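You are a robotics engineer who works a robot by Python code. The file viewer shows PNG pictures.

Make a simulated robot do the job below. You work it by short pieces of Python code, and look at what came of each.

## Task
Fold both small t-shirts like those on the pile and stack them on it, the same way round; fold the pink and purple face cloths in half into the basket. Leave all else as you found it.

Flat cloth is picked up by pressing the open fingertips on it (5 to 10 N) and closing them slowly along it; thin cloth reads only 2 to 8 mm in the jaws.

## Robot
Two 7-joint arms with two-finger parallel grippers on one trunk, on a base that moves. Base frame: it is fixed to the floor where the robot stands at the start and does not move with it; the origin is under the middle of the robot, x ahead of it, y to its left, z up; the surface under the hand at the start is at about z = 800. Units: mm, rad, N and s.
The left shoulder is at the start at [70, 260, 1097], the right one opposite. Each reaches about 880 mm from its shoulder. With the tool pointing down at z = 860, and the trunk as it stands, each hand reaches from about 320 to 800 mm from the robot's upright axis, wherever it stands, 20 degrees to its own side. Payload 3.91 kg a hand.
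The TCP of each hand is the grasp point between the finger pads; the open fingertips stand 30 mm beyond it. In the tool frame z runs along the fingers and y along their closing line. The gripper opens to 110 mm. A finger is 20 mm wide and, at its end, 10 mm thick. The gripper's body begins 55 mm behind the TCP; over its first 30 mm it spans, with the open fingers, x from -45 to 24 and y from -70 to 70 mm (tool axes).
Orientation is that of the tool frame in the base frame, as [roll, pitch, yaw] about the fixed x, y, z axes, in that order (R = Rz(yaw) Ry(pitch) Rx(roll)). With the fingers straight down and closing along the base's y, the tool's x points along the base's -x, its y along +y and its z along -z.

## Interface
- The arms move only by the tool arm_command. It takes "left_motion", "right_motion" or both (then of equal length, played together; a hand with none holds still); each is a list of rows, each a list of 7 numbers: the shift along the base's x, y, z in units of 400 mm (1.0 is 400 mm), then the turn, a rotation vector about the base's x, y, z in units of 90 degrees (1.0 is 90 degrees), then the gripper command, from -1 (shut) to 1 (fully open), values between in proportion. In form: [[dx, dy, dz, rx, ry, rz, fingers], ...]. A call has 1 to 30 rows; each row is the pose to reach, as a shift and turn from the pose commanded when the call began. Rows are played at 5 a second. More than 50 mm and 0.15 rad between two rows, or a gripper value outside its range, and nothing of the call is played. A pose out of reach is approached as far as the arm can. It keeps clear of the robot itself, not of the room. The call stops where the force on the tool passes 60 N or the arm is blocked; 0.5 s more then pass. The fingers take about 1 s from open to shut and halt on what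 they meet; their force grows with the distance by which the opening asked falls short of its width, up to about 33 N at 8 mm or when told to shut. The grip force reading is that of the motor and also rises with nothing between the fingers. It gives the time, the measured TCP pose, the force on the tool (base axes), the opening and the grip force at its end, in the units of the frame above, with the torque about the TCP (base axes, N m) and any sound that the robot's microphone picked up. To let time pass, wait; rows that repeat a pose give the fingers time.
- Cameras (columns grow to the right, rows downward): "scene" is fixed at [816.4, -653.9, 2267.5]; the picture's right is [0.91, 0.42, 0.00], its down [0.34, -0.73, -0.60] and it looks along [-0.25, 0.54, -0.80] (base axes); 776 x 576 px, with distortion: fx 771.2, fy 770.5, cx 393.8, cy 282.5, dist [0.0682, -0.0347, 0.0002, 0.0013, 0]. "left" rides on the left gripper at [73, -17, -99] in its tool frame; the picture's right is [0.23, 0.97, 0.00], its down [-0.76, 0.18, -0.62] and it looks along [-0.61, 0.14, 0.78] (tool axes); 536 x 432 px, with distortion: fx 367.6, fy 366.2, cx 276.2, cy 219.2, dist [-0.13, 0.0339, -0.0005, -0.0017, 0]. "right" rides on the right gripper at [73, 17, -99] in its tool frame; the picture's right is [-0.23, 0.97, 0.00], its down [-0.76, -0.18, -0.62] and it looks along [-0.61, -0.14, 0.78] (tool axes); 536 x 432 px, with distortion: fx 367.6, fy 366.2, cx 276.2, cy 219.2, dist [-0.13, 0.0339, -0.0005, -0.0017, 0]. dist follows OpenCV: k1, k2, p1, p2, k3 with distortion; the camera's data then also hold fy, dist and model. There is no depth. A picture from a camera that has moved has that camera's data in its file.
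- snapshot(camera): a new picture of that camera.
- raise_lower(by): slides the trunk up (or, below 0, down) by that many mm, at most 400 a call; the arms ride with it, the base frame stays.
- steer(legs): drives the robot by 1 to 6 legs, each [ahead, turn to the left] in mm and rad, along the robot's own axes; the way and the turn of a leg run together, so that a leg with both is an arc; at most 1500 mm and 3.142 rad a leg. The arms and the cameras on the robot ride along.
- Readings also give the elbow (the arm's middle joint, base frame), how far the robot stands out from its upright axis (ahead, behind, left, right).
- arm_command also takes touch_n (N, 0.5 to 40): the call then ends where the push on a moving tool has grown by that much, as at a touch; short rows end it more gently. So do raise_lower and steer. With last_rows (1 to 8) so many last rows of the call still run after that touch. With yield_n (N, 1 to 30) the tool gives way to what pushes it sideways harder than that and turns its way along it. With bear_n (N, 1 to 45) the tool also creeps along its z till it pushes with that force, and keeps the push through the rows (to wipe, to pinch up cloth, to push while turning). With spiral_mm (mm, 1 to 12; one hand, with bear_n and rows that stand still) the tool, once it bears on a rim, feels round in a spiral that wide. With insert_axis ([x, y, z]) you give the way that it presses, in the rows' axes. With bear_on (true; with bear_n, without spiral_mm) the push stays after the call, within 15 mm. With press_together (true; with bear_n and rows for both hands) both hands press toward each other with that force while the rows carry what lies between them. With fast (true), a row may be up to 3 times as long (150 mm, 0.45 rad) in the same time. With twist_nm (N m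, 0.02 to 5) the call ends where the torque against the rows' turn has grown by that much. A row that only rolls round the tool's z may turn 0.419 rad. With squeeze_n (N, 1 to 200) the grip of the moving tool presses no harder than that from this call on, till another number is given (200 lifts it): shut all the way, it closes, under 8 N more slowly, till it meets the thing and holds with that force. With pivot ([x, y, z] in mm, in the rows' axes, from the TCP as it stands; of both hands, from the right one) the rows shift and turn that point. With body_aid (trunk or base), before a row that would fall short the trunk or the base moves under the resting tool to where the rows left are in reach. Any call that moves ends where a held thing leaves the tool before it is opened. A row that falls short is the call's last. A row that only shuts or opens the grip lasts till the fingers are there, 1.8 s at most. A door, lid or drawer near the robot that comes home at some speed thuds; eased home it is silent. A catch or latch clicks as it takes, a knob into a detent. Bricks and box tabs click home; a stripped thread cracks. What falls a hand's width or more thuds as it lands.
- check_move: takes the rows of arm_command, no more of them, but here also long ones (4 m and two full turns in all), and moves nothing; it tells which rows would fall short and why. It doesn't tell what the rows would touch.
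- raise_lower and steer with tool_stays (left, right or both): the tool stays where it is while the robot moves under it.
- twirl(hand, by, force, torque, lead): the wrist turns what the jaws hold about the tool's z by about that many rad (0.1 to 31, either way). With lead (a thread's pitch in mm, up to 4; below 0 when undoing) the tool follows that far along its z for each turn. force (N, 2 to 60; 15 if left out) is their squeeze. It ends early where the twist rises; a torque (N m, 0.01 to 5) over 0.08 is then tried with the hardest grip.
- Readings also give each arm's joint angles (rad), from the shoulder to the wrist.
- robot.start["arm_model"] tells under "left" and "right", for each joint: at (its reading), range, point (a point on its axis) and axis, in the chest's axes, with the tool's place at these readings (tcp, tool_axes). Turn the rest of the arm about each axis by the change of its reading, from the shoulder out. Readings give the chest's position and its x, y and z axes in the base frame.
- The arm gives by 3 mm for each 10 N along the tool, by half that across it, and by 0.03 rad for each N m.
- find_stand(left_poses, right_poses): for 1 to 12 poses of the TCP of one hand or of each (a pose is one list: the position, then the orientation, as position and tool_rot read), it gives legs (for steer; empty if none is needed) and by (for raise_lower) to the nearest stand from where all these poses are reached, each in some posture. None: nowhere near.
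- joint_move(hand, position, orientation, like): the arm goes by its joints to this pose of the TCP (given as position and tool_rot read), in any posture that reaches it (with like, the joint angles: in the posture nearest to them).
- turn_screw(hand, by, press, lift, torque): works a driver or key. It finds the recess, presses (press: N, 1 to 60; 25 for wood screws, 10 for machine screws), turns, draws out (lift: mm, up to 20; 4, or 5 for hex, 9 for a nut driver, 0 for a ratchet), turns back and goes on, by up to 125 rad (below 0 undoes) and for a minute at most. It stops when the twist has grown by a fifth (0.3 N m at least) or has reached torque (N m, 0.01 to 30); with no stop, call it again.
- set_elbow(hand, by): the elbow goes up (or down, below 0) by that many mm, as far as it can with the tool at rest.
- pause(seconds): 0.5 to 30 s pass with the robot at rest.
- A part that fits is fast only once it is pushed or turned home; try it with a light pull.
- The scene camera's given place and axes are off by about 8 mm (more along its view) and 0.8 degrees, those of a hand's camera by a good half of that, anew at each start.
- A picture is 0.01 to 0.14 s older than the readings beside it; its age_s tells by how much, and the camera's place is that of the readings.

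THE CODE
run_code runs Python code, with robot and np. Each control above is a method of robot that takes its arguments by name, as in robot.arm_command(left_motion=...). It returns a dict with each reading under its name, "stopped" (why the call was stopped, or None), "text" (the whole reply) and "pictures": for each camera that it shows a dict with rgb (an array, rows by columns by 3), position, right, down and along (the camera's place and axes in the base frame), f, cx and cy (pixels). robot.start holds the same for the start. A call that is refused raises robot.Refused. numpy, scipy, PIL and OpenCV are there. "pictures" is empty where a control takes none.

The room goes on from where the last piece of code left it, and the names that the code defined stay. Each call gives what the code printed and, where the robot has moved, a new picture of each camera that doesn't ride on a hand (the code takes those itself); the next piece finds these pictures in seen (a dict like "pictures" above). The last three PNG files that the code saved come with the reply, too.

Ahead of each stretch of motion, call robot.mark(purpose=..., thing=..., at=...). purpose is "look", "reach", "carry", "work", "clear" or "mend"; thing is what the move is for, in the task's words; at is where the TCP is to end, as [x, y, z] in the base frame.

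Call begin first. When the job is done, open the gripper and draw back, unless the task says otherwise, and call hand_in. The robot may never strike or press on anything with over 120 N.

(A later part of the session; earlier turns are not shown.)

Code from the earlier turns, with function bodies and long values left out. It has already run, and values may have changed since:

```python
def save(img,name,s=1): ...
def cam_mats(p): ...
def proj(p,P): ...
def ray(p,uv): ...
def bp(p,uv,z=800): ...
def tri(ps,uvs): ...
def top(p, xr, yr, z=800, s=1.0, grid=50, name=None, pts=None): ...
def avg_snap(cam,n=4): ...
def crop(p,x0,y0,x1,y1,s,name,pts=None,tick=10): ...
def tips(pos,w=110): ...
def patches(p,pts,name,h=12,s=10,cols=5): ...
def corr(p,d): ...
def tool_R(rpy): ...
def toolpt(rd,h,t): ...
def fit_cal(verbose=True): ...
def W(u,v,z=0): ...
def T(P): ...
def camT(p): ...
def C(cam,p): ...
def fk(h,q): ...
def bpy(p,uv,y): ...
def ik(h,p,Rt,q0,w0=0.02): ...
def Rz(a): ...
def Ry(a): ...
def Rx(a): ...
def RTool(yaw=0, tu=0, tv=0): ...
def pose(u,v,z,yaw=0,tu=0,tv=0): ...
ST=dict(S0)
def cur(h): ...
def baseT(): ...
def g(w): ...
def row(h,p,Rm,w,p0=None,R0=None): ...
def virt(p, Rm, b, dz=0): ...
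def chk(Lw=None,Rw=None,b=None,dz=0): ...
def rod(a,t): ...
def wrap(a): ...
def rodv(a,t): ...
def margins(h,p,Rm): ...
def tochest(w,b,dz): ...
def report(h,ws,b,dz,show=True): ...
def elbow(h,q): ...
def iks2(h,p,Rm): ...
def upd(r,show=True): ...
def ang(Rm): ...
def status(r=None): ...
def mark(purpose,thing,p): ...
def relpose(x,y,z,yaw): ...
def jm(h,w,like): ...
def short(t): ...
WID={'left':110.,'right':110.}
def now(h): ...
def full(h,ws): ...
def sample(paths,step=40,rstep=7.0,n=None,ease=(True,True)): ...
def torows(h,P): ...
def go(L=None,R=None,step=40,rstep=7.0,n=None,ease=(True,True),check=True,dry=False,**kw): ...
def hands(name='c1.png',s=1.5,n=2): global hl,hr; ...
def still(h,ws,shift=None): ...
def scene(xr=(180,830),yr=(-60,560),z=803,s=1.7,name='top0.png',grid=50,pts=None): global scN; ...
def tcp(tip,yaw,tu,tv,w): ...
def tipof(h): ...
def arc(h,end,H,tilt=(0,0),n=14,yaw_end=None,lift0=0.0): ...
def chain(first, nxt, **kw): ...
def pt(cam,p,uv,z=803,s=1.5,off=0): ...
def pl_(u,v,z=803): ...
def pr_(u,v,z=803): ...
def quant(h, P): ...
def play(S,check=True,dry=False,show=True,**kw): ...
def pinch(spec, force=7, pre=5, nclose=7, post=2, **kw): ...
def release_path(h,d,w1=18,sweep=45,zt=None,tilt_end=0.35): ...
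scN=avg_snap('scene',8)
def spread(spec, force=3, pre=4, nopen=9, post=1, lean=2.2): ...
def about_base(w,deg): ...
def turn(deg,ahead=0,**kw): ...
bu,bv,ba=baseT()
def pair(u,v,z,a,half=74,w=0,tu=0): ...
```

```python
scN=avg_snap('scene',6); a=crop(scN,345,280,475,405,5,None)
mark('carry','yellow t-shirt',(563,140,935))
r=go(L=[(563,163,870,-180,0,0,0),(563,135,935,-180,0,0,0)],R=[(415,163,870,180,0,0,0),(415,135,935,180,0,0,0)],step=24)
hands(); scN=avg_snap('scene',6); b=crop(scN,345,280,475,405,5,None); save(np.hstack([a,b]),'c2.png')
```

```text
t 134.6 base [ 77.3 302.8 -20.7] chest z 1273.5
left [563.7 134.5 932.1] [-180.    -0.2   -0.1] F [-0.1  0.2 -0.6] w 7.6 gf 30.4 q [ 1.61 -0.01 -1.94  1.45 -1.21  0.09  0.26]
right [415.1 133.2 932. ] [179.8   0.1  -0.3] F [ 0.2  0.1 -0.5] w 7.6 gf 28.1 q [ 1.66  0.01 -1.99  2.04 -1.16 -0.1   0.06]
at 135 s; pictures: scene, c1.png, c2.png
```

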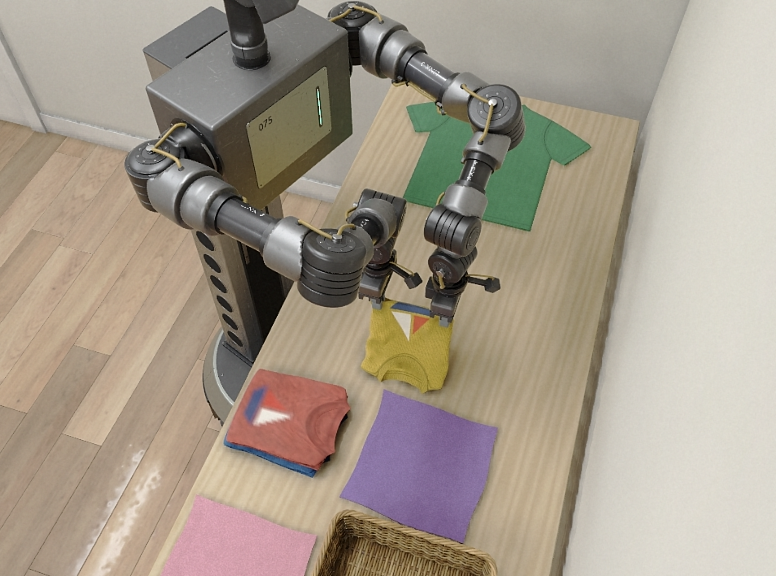

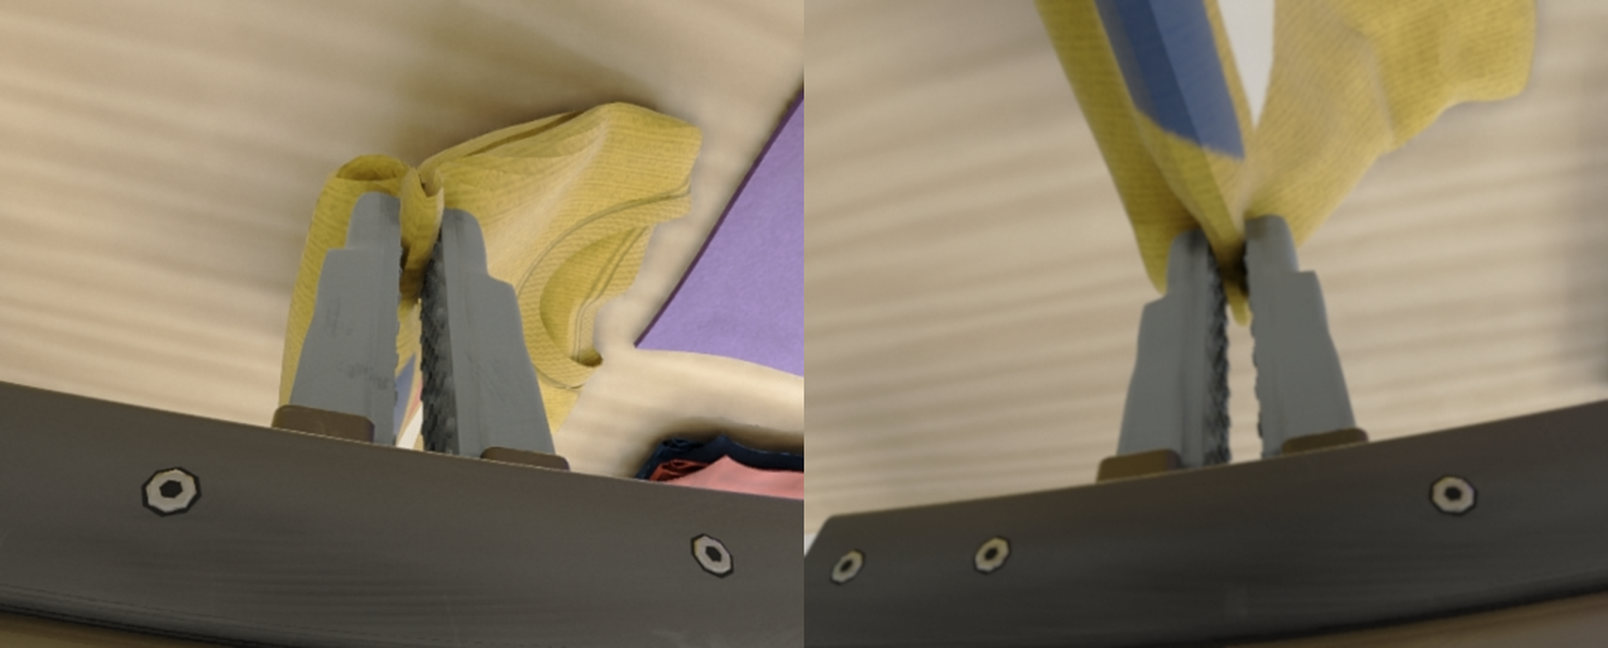

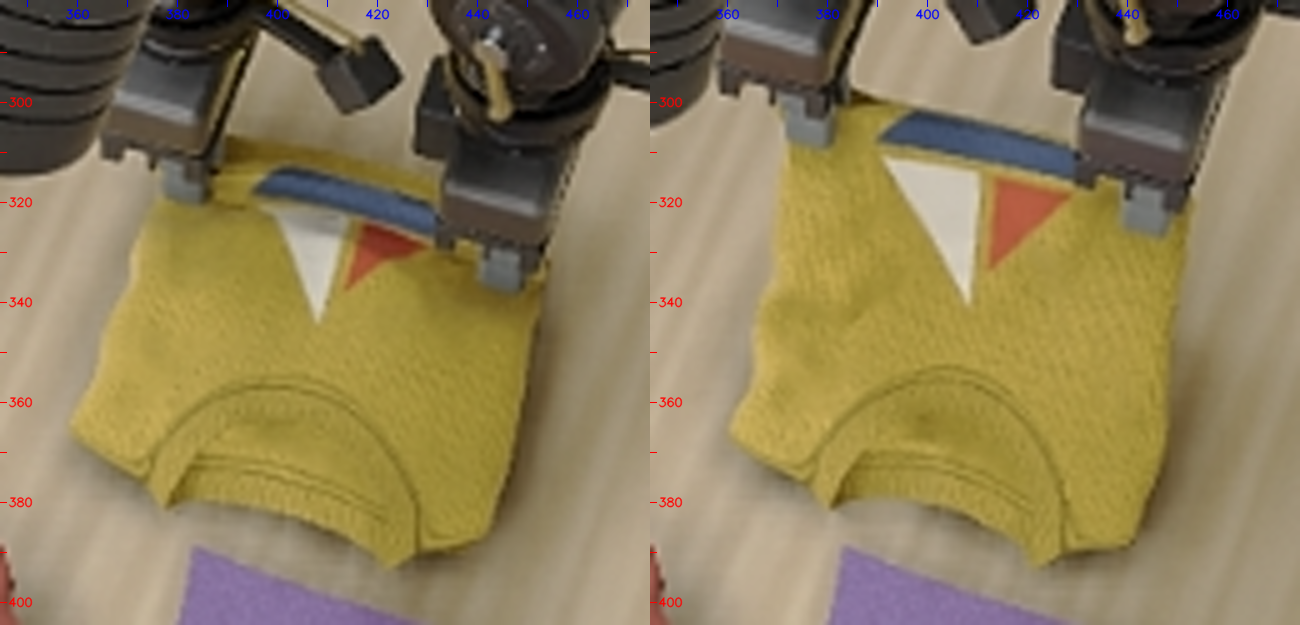

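```python
mid=[pair(489,108,995,0),pair(497,98,1045,12),pair(535,100,1052,55),pair(590,112,1052,100)]
dl=-50-baseT()[2]
pre=pair(468,-138,1052,90)
Lw=[m[0] for m in mid]+[about_base(pre[0],-dl)];Rw=[m[1] for m in mid]+[about_base(pre[1],-dl)]
mark('carry','yellow t-shirt',pre[0])
r=go(L=Lw,R=Rw,step=30,rstep=6.5)
hands(); scN=avg_snap('scene',6); crop(scN,330,220,560,420,5,'c2.png');
```

```text
t 139.6 base [ 77.3 302.8 -20.7] chest z 1274.7
left [ 597.3  174.  1051.6] [-61.   -0.3   0.1] F [ 0.6 -0.4 -0.4] w 7.2 gf 29.7 q [ 1.88  0.12 -1.94  1.59 -1.24  0.3   2.34]
right [ 669.9   45.5 1052.2] [-60.6   0.    0. ] F [-0.2 -0.2 -0.4] w 6.8 gf 24.4 q [ 1.9  -0.22 -2.43  0.92 -0.93  0.79 -2.75]
at 140 s; pictures: scene, c1.png, c2.png
```

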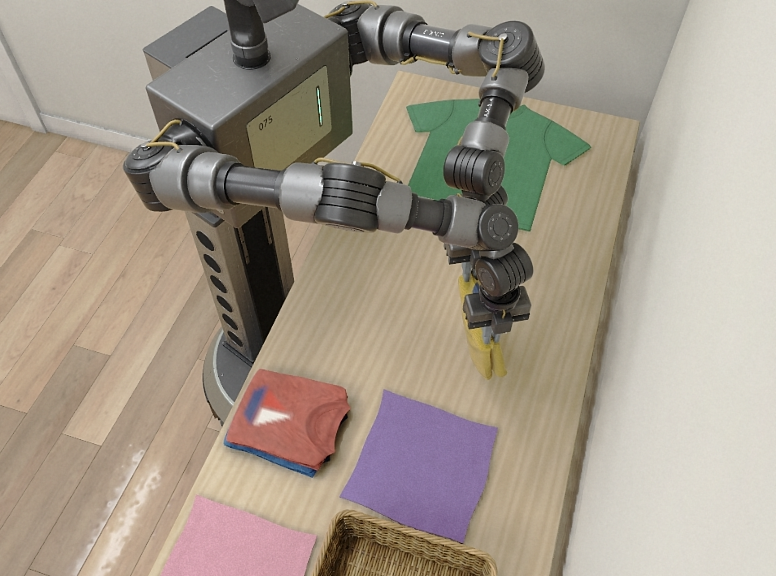

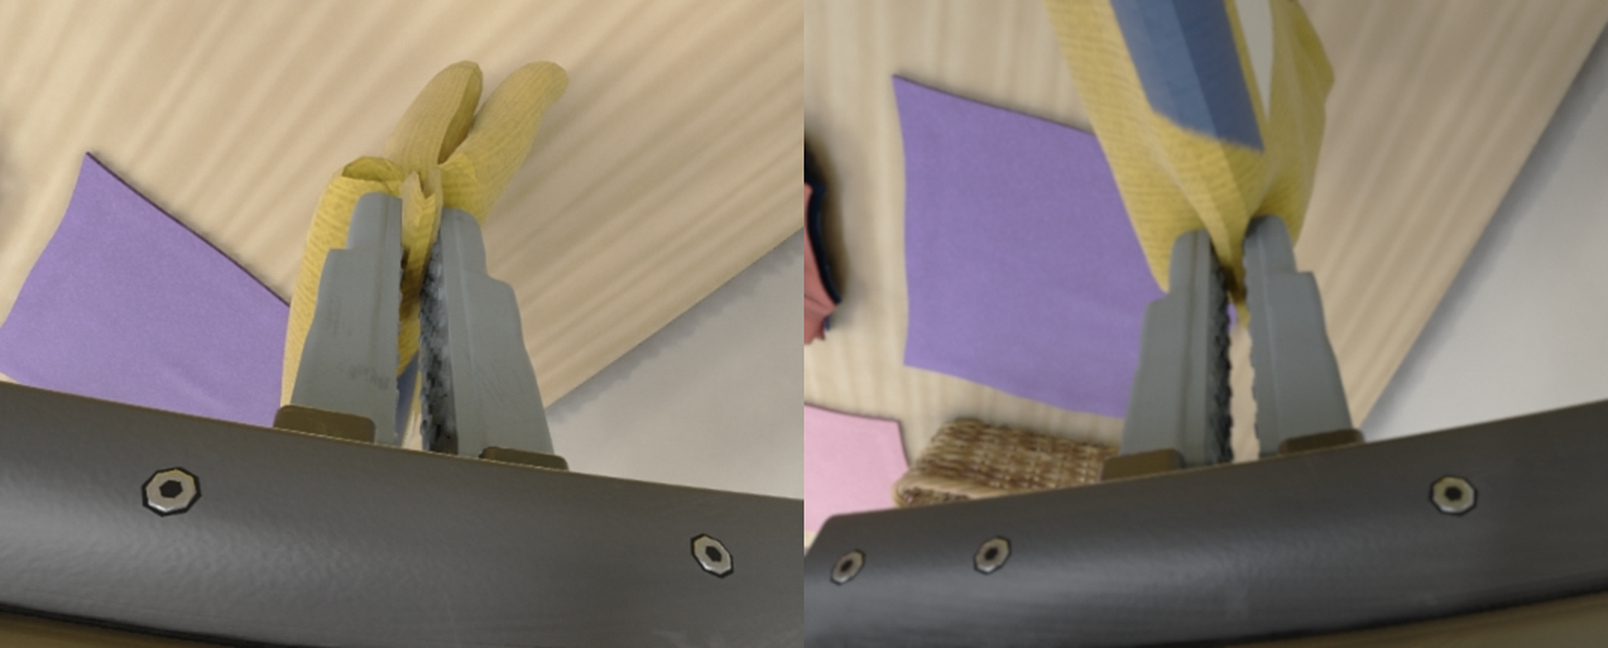

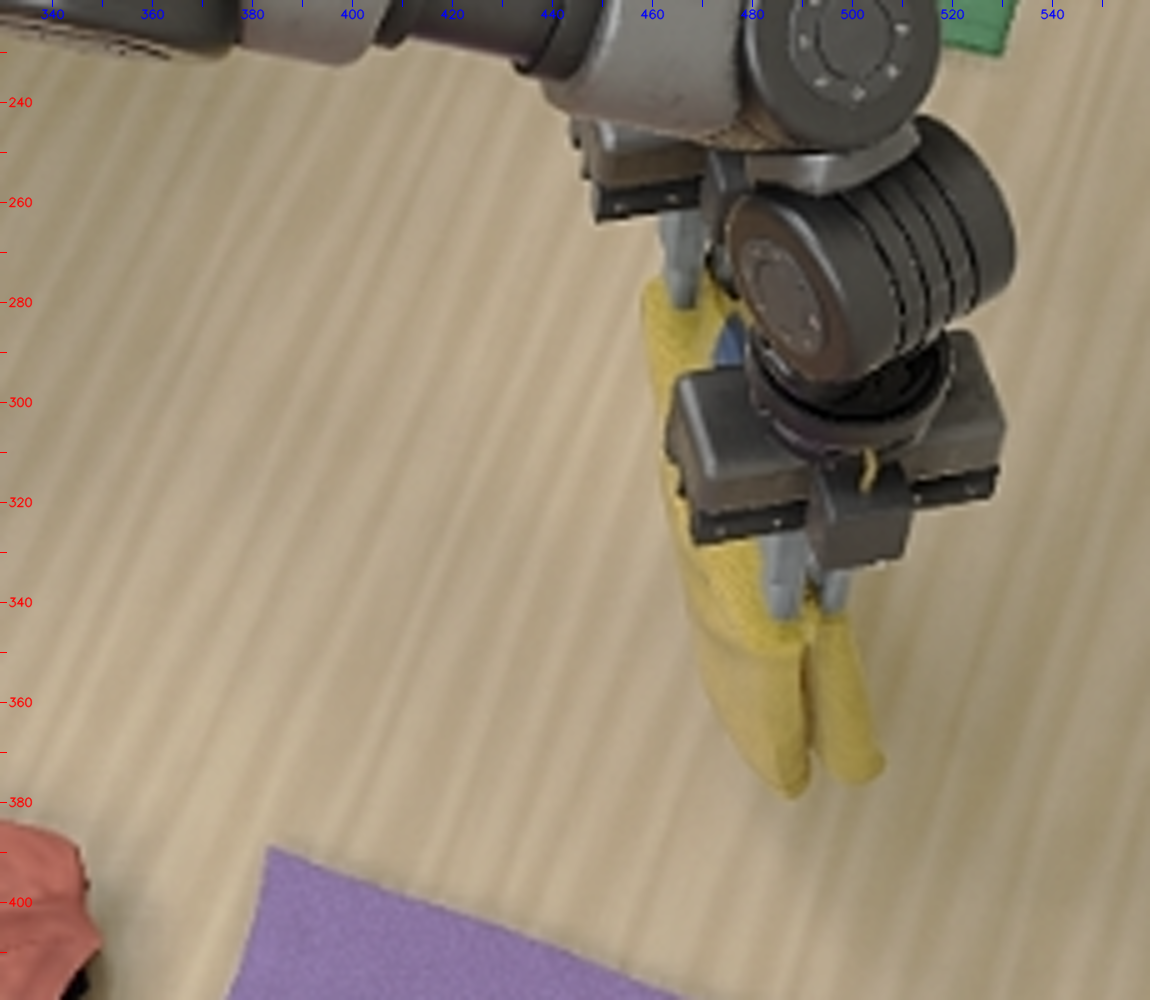

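```python
cS=C('scene',scN)
for uv in[(488,379),(503,375)]:
    print([bp(cS,[uv],z)[0].round() for z in(820,840,860,880)])
print(tri([cS,C('left',hl)],[(459,276),(230,112)]))
mark('carry','yellow t-shirt',pre[0])
r=turn(dl)
hands(); scN=avg_snap('scene',6); crop(scN,200,280,460,520,4,'c2.png');
```

```text
[array([680.,  75., 820.]), array([681.,  64., 840.]), array([682.,  52., 860.]), array([682.,  41., 880.])]
[array([708.,  95., 820.]), array([708.,  83., 840.]), array([709.,  71., 860.]), array([709.,  60., 880.])]
[ 575.311  175.087 1015.511]
t 142.5 base [ 76.1 304.4 -49.5] chest z 1274.7
left [ 471.1  -61.5 1051.4] [-89.7  -0.2   0.2] F [ 0.6 -0.6 -0.6] w 6.8 gf 30.1 q [ 1.88  0.12 -1.94  1.59 -1.24  0.3   2.34]
right [ 472.1 -209.5 1052. ] [-89.5   0.1  -0.2] F [-0.3  0.2 -0.3] w 6.8 gf 24.8 q [ 1.9  -0.22 -2.43  0.92 -0.93  0.79 -2.74]
at 144 s; pictures: scene, c1.png, c2.png
```

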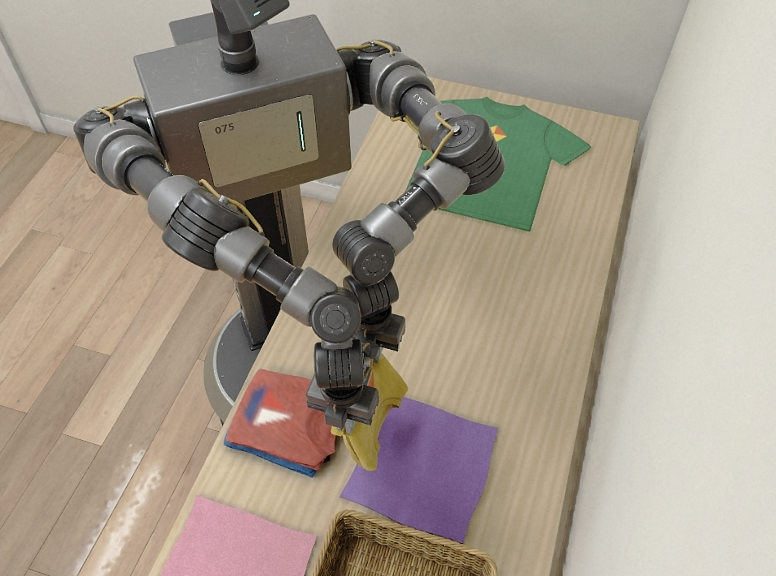

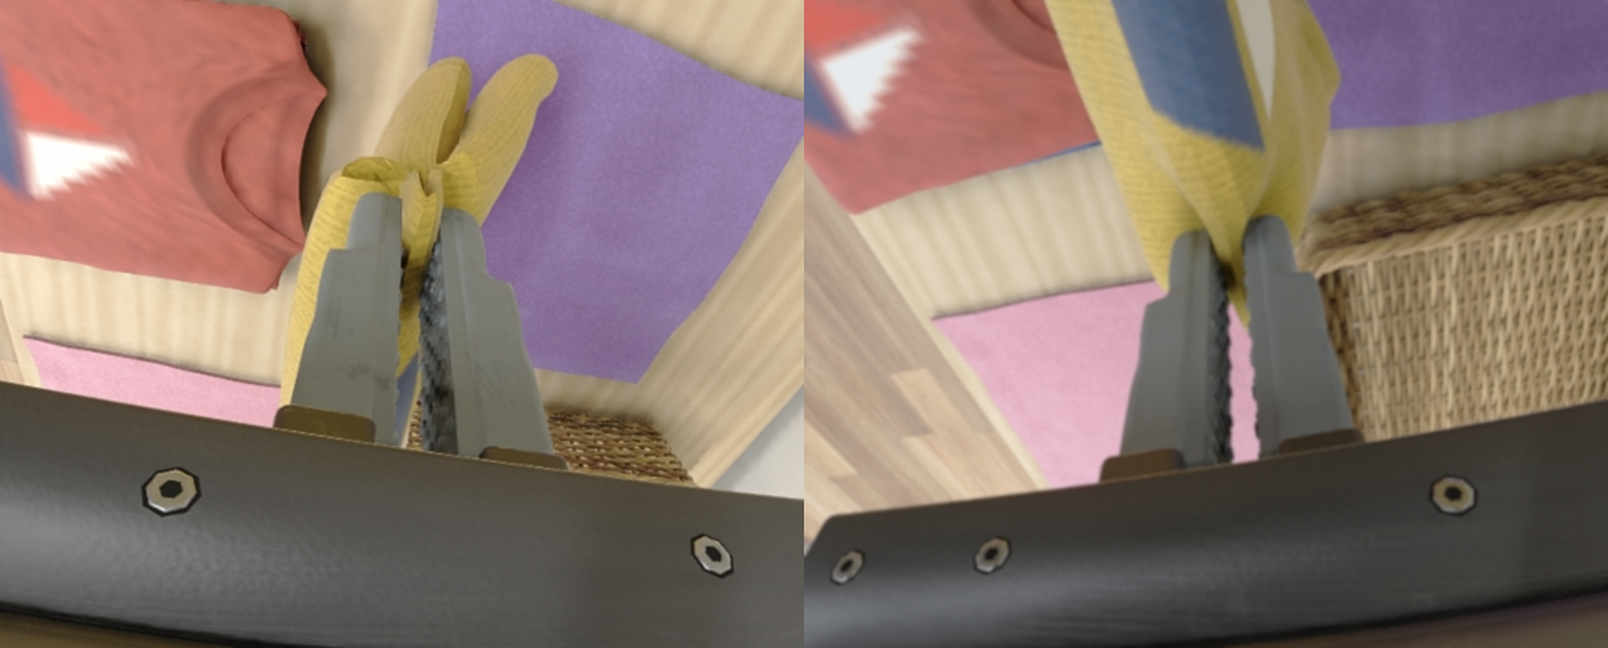

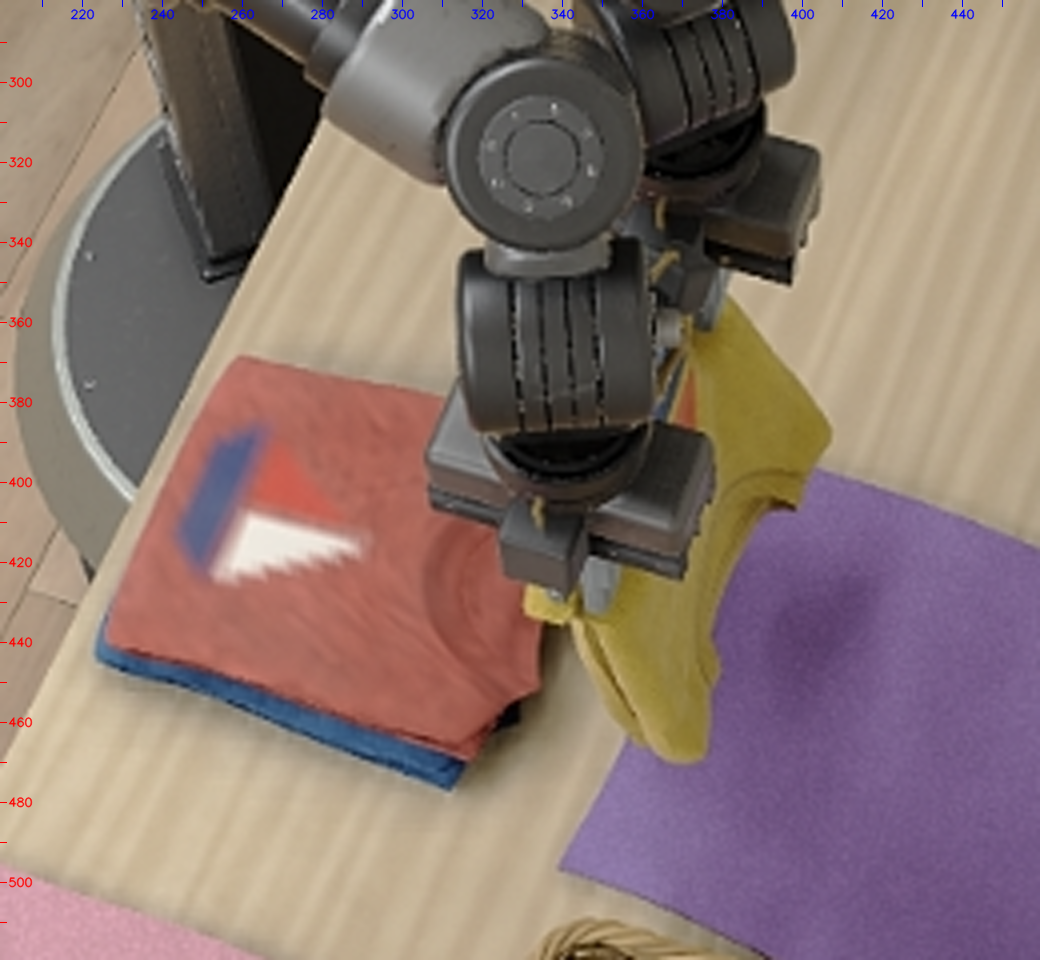

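```python
path=[pair(436,-137,1008,90),pair(385,-137,972,90),pair(320,-137,924,90),pair(276,-137,890,90),pair(260,-137,875,90)]
mark('carry','yellow t-shirt',path[-1][0])
r=go(L=[p[0] for p in path],R=[p[1] for p in path],step=20)
hands(); scene(xr=(150,520),yr=(-320,50),z=848,s=2.5,grid=20);
```

```text
t 147.4 base [ 76.2 304.2 -49.5] chest z 1275.5
left [263.5 -63.1 881. ] [-89.9   0.8  -0.8] F [ 8.5 -0.5 18.3] w 7.2 gf 29.9 q [ 1.49 -0.3  -1.96  1.48 -1.2  -0.06  2.66]
right [ 264.5 -210.3  881.7] [-89.8   0.9   0. ] F [ 6.9 -0.4 14.5] w 7.2 gf 25.9 q [ 1.68  0.33 -2.28  1.7  -0.87  0.01 -2.67]
at 148 s; pictures: scene, c1.png, top0.png
```

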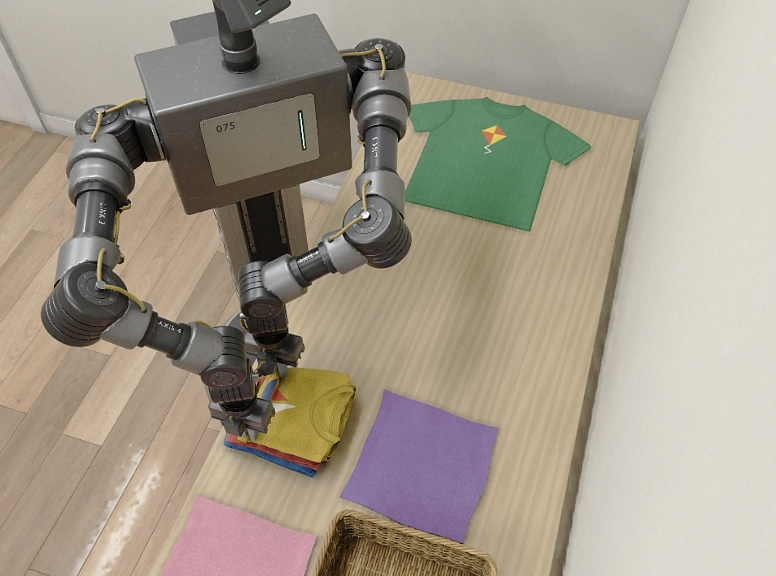

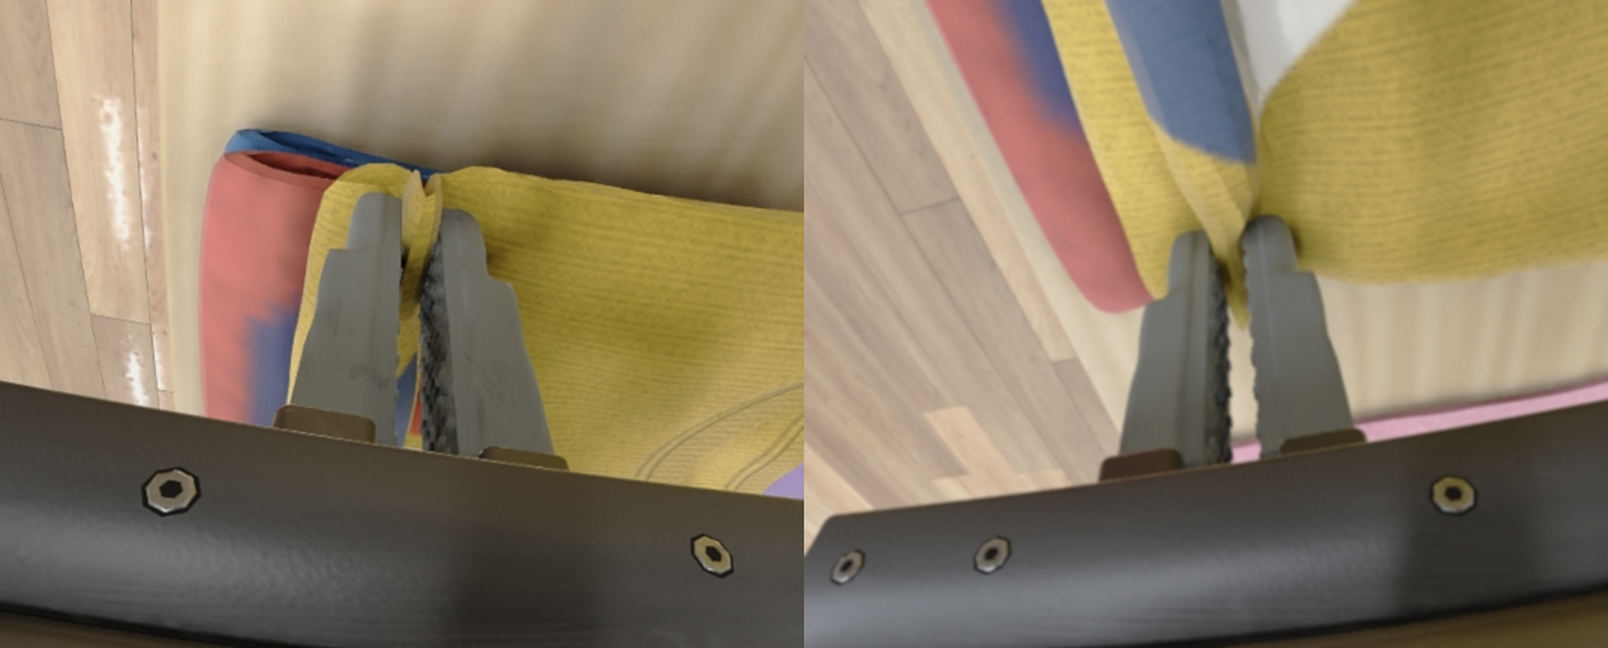

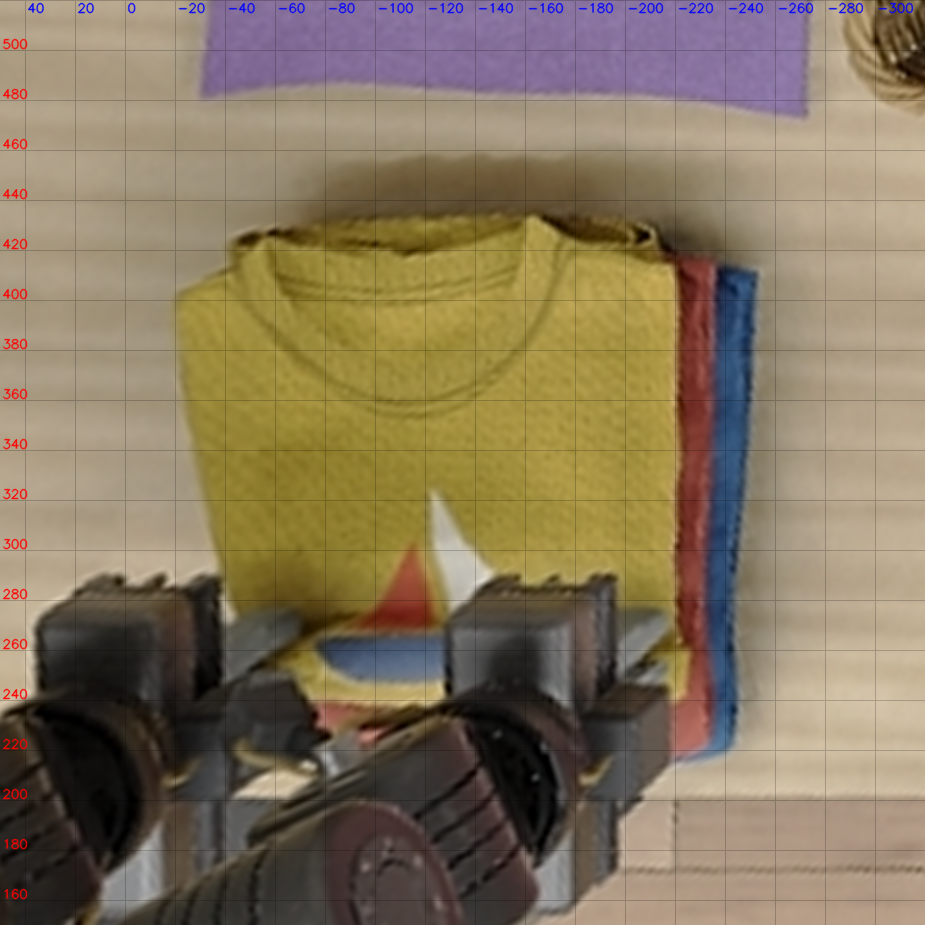

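```python
mark('carry','yellow t-shirt',(262,-65,890))
r=go(L=[(263,-63,891,-91,0,0,0),(262,-66,890,-95,0,0,0)],R=[(263,-210,891,269,0,0,0),(250,-213.5,890,265,0,0,0)],n=6)
hands(); scene(xr=(150,520),yr=(-320,50),z=853,s=2.5,grid=20);
```

```text
t 149.4 base [ 76.1 304.4 -49.5] chest z 1275.1
left [257.7 -65.5 884.9] [-95.2  -0.5   0.7] F [1.1 0.8 2.3] w 6.8 gf 29.8 q [ 1.5  -0.31 -1.96  1.46 -1.2  -0.01  2.56]
right [ 245.3 -213.6  884.6] [-94.9  -0.7   0.3] F [1.5 0.9 2. ] w 6.8 gf 24.4 q [ 1.69  0.36 -2.28  1.74 -0.9   0.01 -2.59]
at 149 s; pictures: scene, c1.png, top0.png
```

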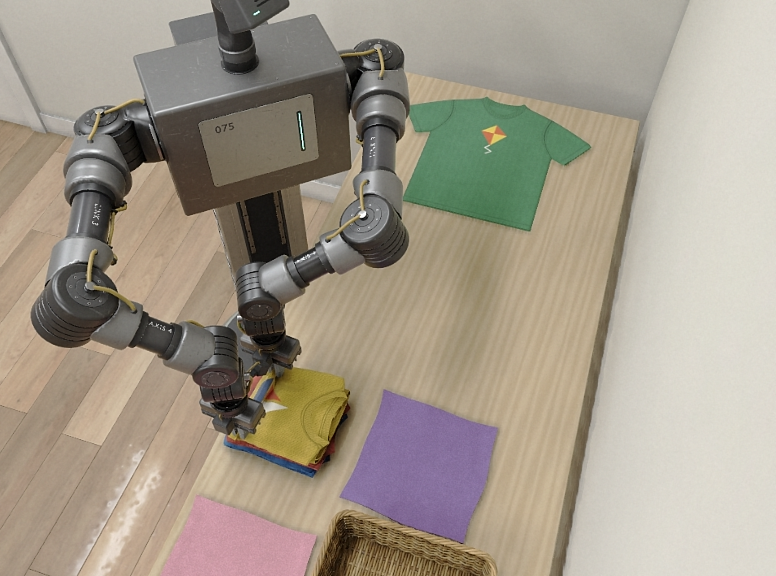

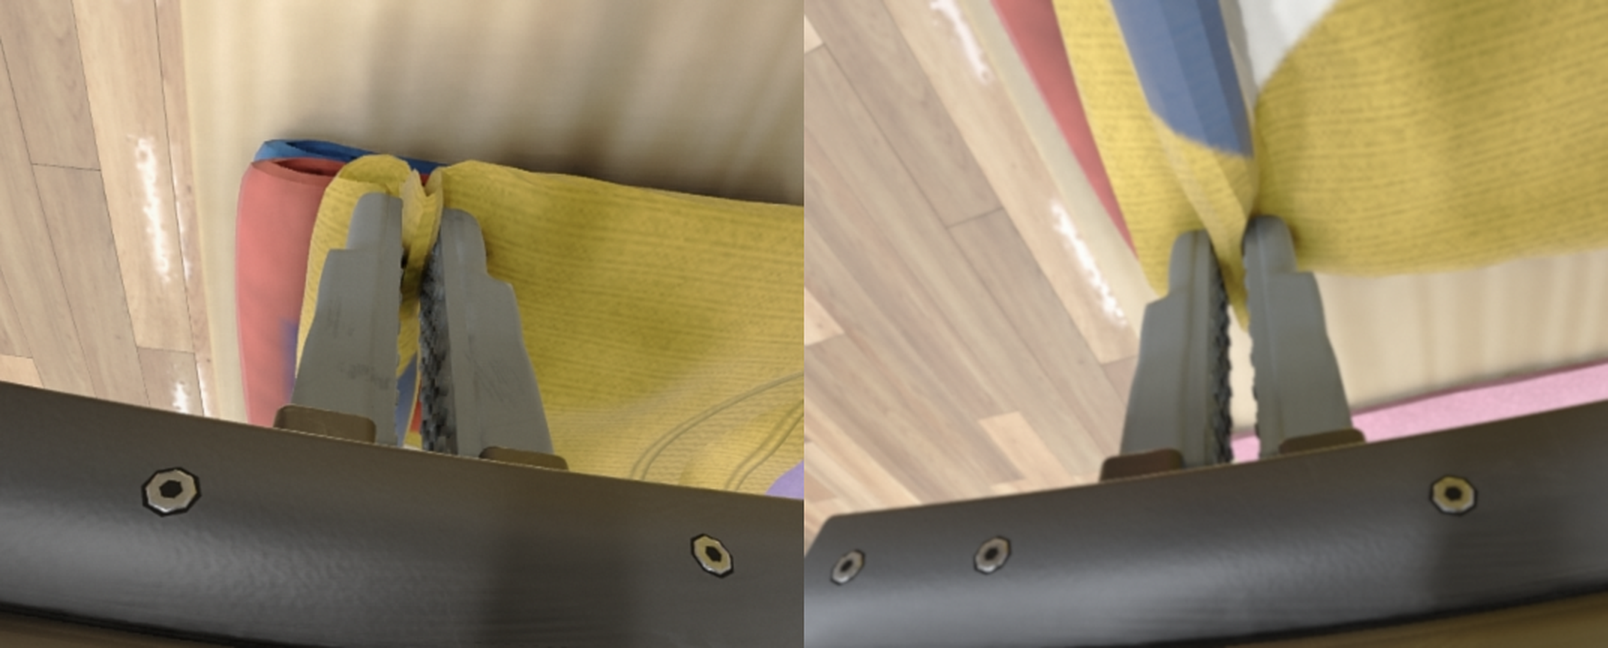

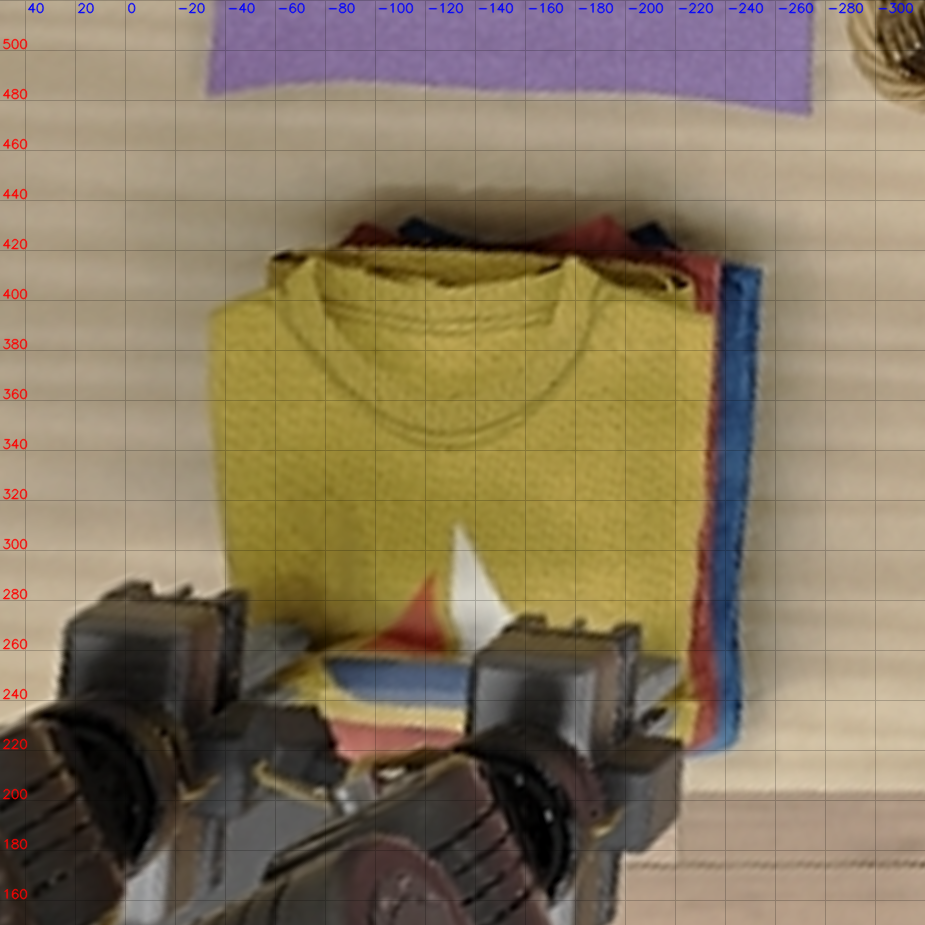

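```python
def unpinch(spec,force=3,nopen=7,post=1):
    # spec[h]=(total TCP shift (u,v), final opening)
    args={}
    for h,(d,w1) in spec.items():
        w0=ST[h+'_width']; ws=list(np.linspace(w0,w1,nopen+1)[1:])+[w1]*post
        wl=ws[1:]+[w1]
        args[h+'_motion']=still(h,ws,[np.r_[np.array(d)*(w-w0)/(w1-w0),0] for w in wl])
    r=robot.arm_command(**args,bear_n=force)
    for h in spec: WID[h]=spec[h][1]
    return upd(r)
mark('clear','yellow t-shirt',(245,-65,882))
r=unpinch({'left':((-14,1),46),'right':((-10,1),46)})
hands(name='c2.png')
a=now('left');b=now('right')
mark('clear','yellow t-shirt',(a[0]+40,a[1]+30,985))
r=go(L=[(a[0],a[1],925,a[3],0,0,46),(a[0]+40,a[1]+45,985,-100,0,0,46)],R=[(b[0],b[1],925,b[3],0,0,46),(b[0]+40,b[1]+10,985,240,0,0,46)],step=35)
hands(); scene(xr=(150,520),yr=(-320,50),z=853,s=2.5,grid=20);
```

```text
t 151.1 base [ 76.1 304.4 -49.5] chest z 1275.1
left [244.1 -64.9 883.2] [-95.2  -0.3   0.7] F [0.4 0.1 1.3] w 45.7 gf 0.1 q [ 1.49 -0.34 -1.96  1.45 -1.2  -0.02  2.58]
right [ 234.9 -213.   882.1] [-95.2  -0.8   0.2] F [-0.3 -0.2  1.3] w 45.4 gf 0.2 q [ 1.69  0.38 -2.29  1.77 -0.9  -0.01 -2.58]
t 153.0 base [ 76.1 304.4 -49.5] chest z 1273.6
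left [284.  -20.1 984.3] [-100.1   -0.4    0.2] F [ 0.4 -0.1 -0.3] w 46.1 gf 0.1 q [ 1.73 -0.17 -1.84  1.85 -1.24  0.08  2.7 ]
right [ 274.  -203.4  984.3] [-120.     0.1    0.1] F [-0.4 -0.  -0.1] w 45.4 gf 0.1 q [ 1.82  0.38 -2.08  1.81 -1.11  0.13 -2.08]
at 153 s; pictures: scene, c2.png, c1.png, top0.png
```

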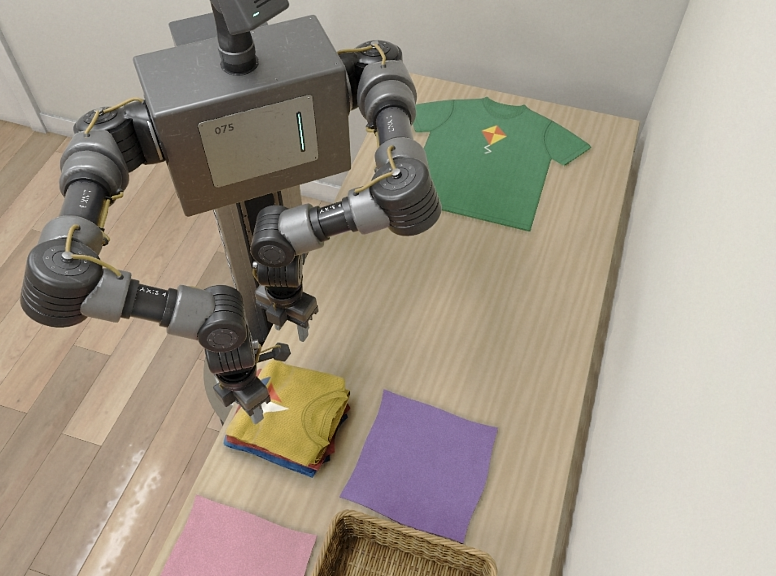

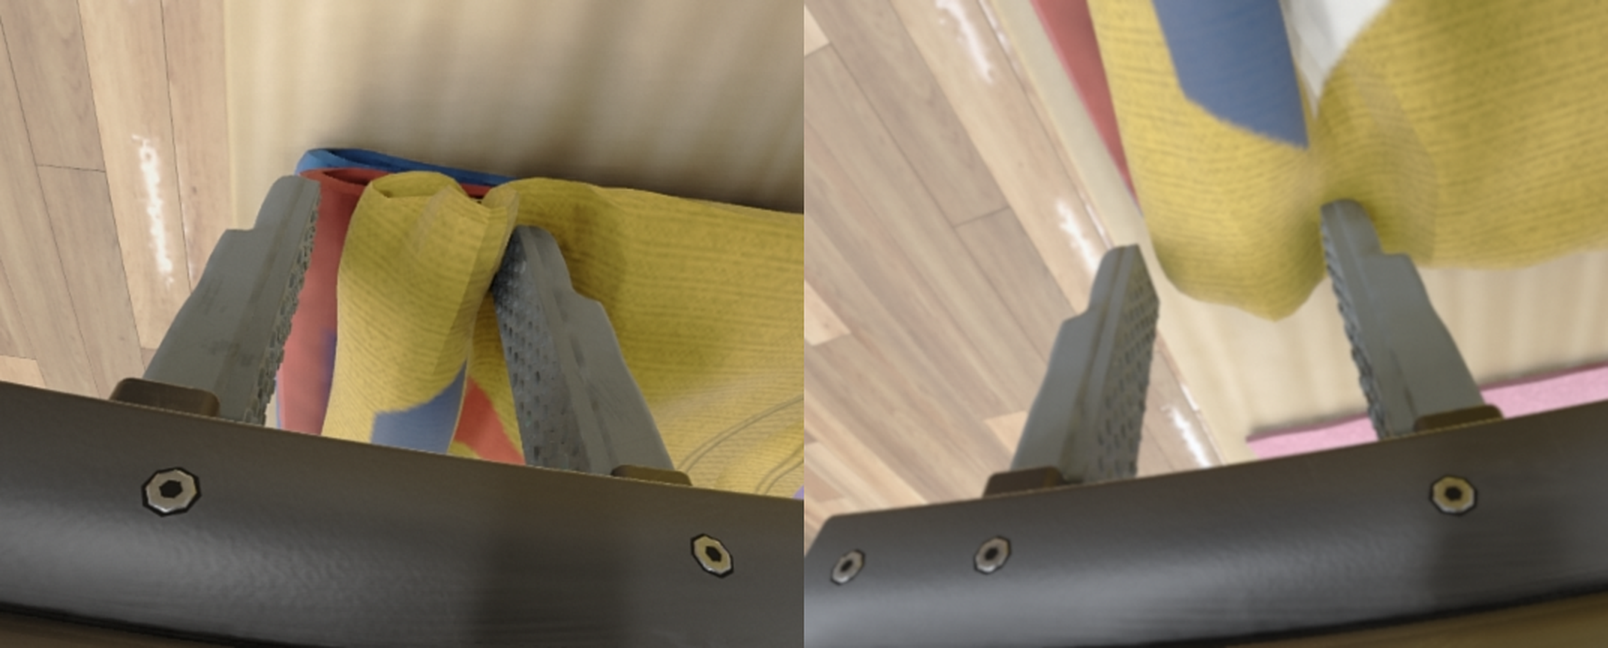

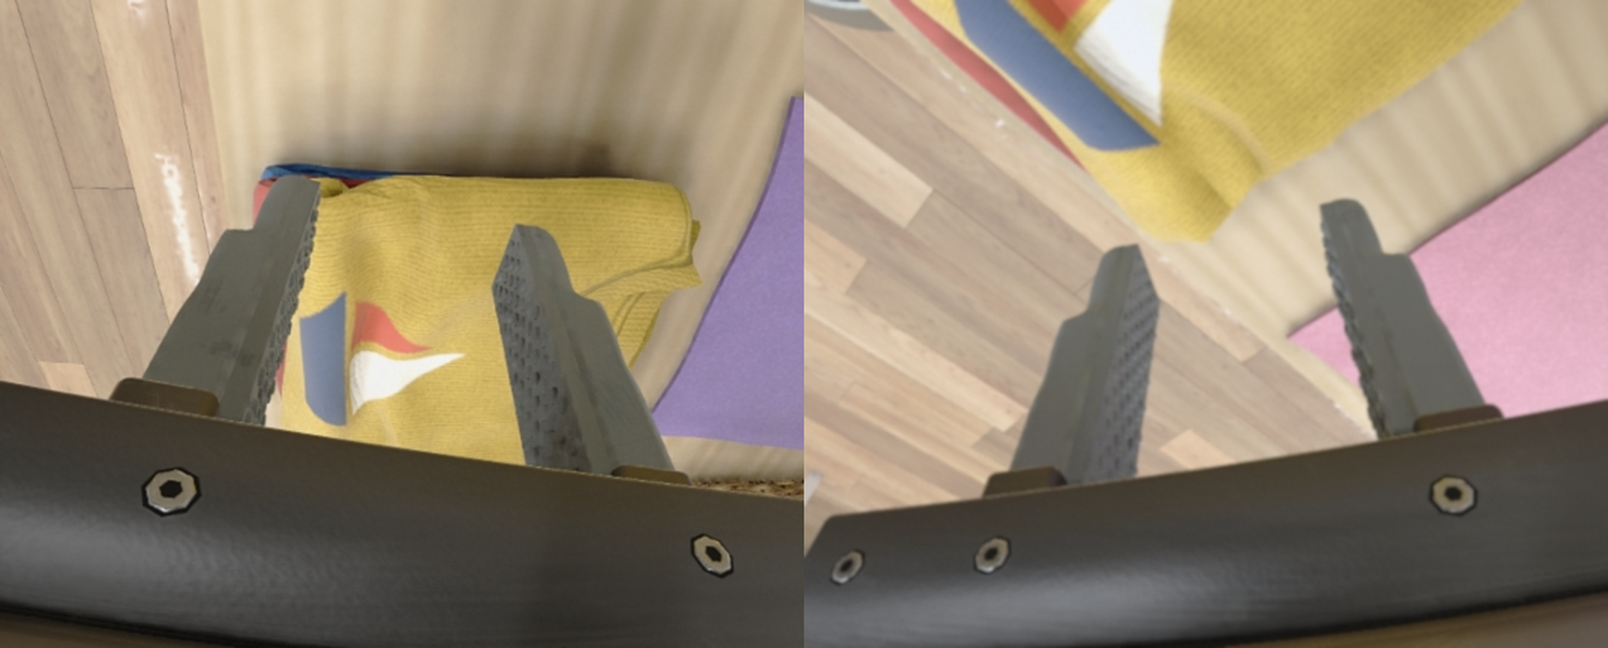

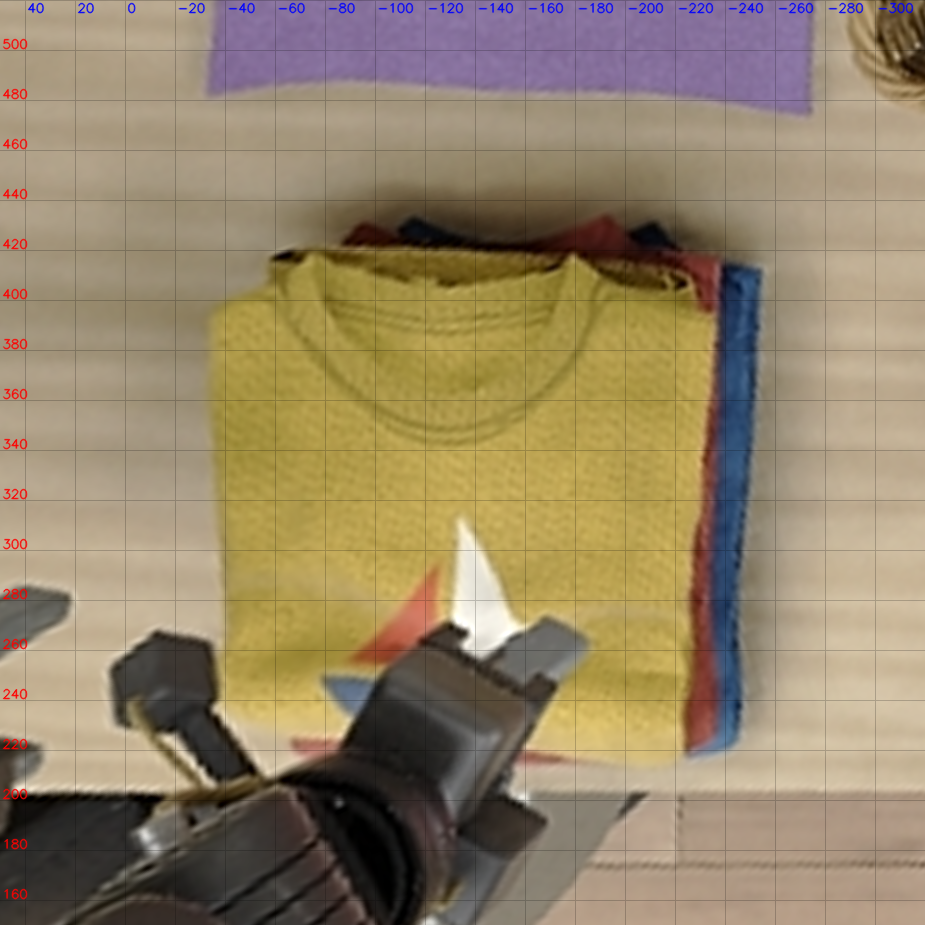

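```python
def uvl(u,v,s=1.5): return ((u+0.5)/s-0.5,(v+0.5)/s-0.5)
def uvr(u,v,s=1.5): return ((u-804+0.5)/s-0.5,(v+0.5)/s-0.5)
scN=avg_snap('scene',8); cS=C('scene',scN); cL=C('left',hl); cR=C('right',hr)
crop(scN,210,345,370,490,7,'c2.png')
print('hull right corner',tri([cL,cR],[uvl(346,425),uvr(1161,147)]).round(1))
print('white sail corner',tri([cL,cR],[uvl(355,414),uvr(1161,124)]).round(1))
print('hull keel corner',tri([cL,cR],[uvl(304,395),uvr(1097,150)]).round(1))
def top_uv(cam,u,v,z): return proj(cam,[[u,v,z]])[0]
print('sail tip',tri([cS,cL],[top_uv(cS,314,-133.5,853),uvl(465,353)]).round(1))
print('hull left corner',tri([cS,cL],[top_uv(cS,250,-78,853),uvl(347,291)]).round(1))
print('collar tip',tri([cS,cL],[top_uv(cS,418,-74,853),uvl(700,283)]).round(1))
```

```text
hull right corner [ 255.9 -183.   874. ]
white sail corner [ 261.  -177.5  870.4]
hull keel corner [ 233.7 -167.4  867.2]
sail tip [ 316.9 -137.4  862.1]
hull left corner [259.1 -90.3 878.8]
collar tip [421.4 -82.2 869.6]
at 153 s; pictures: c2.png
```

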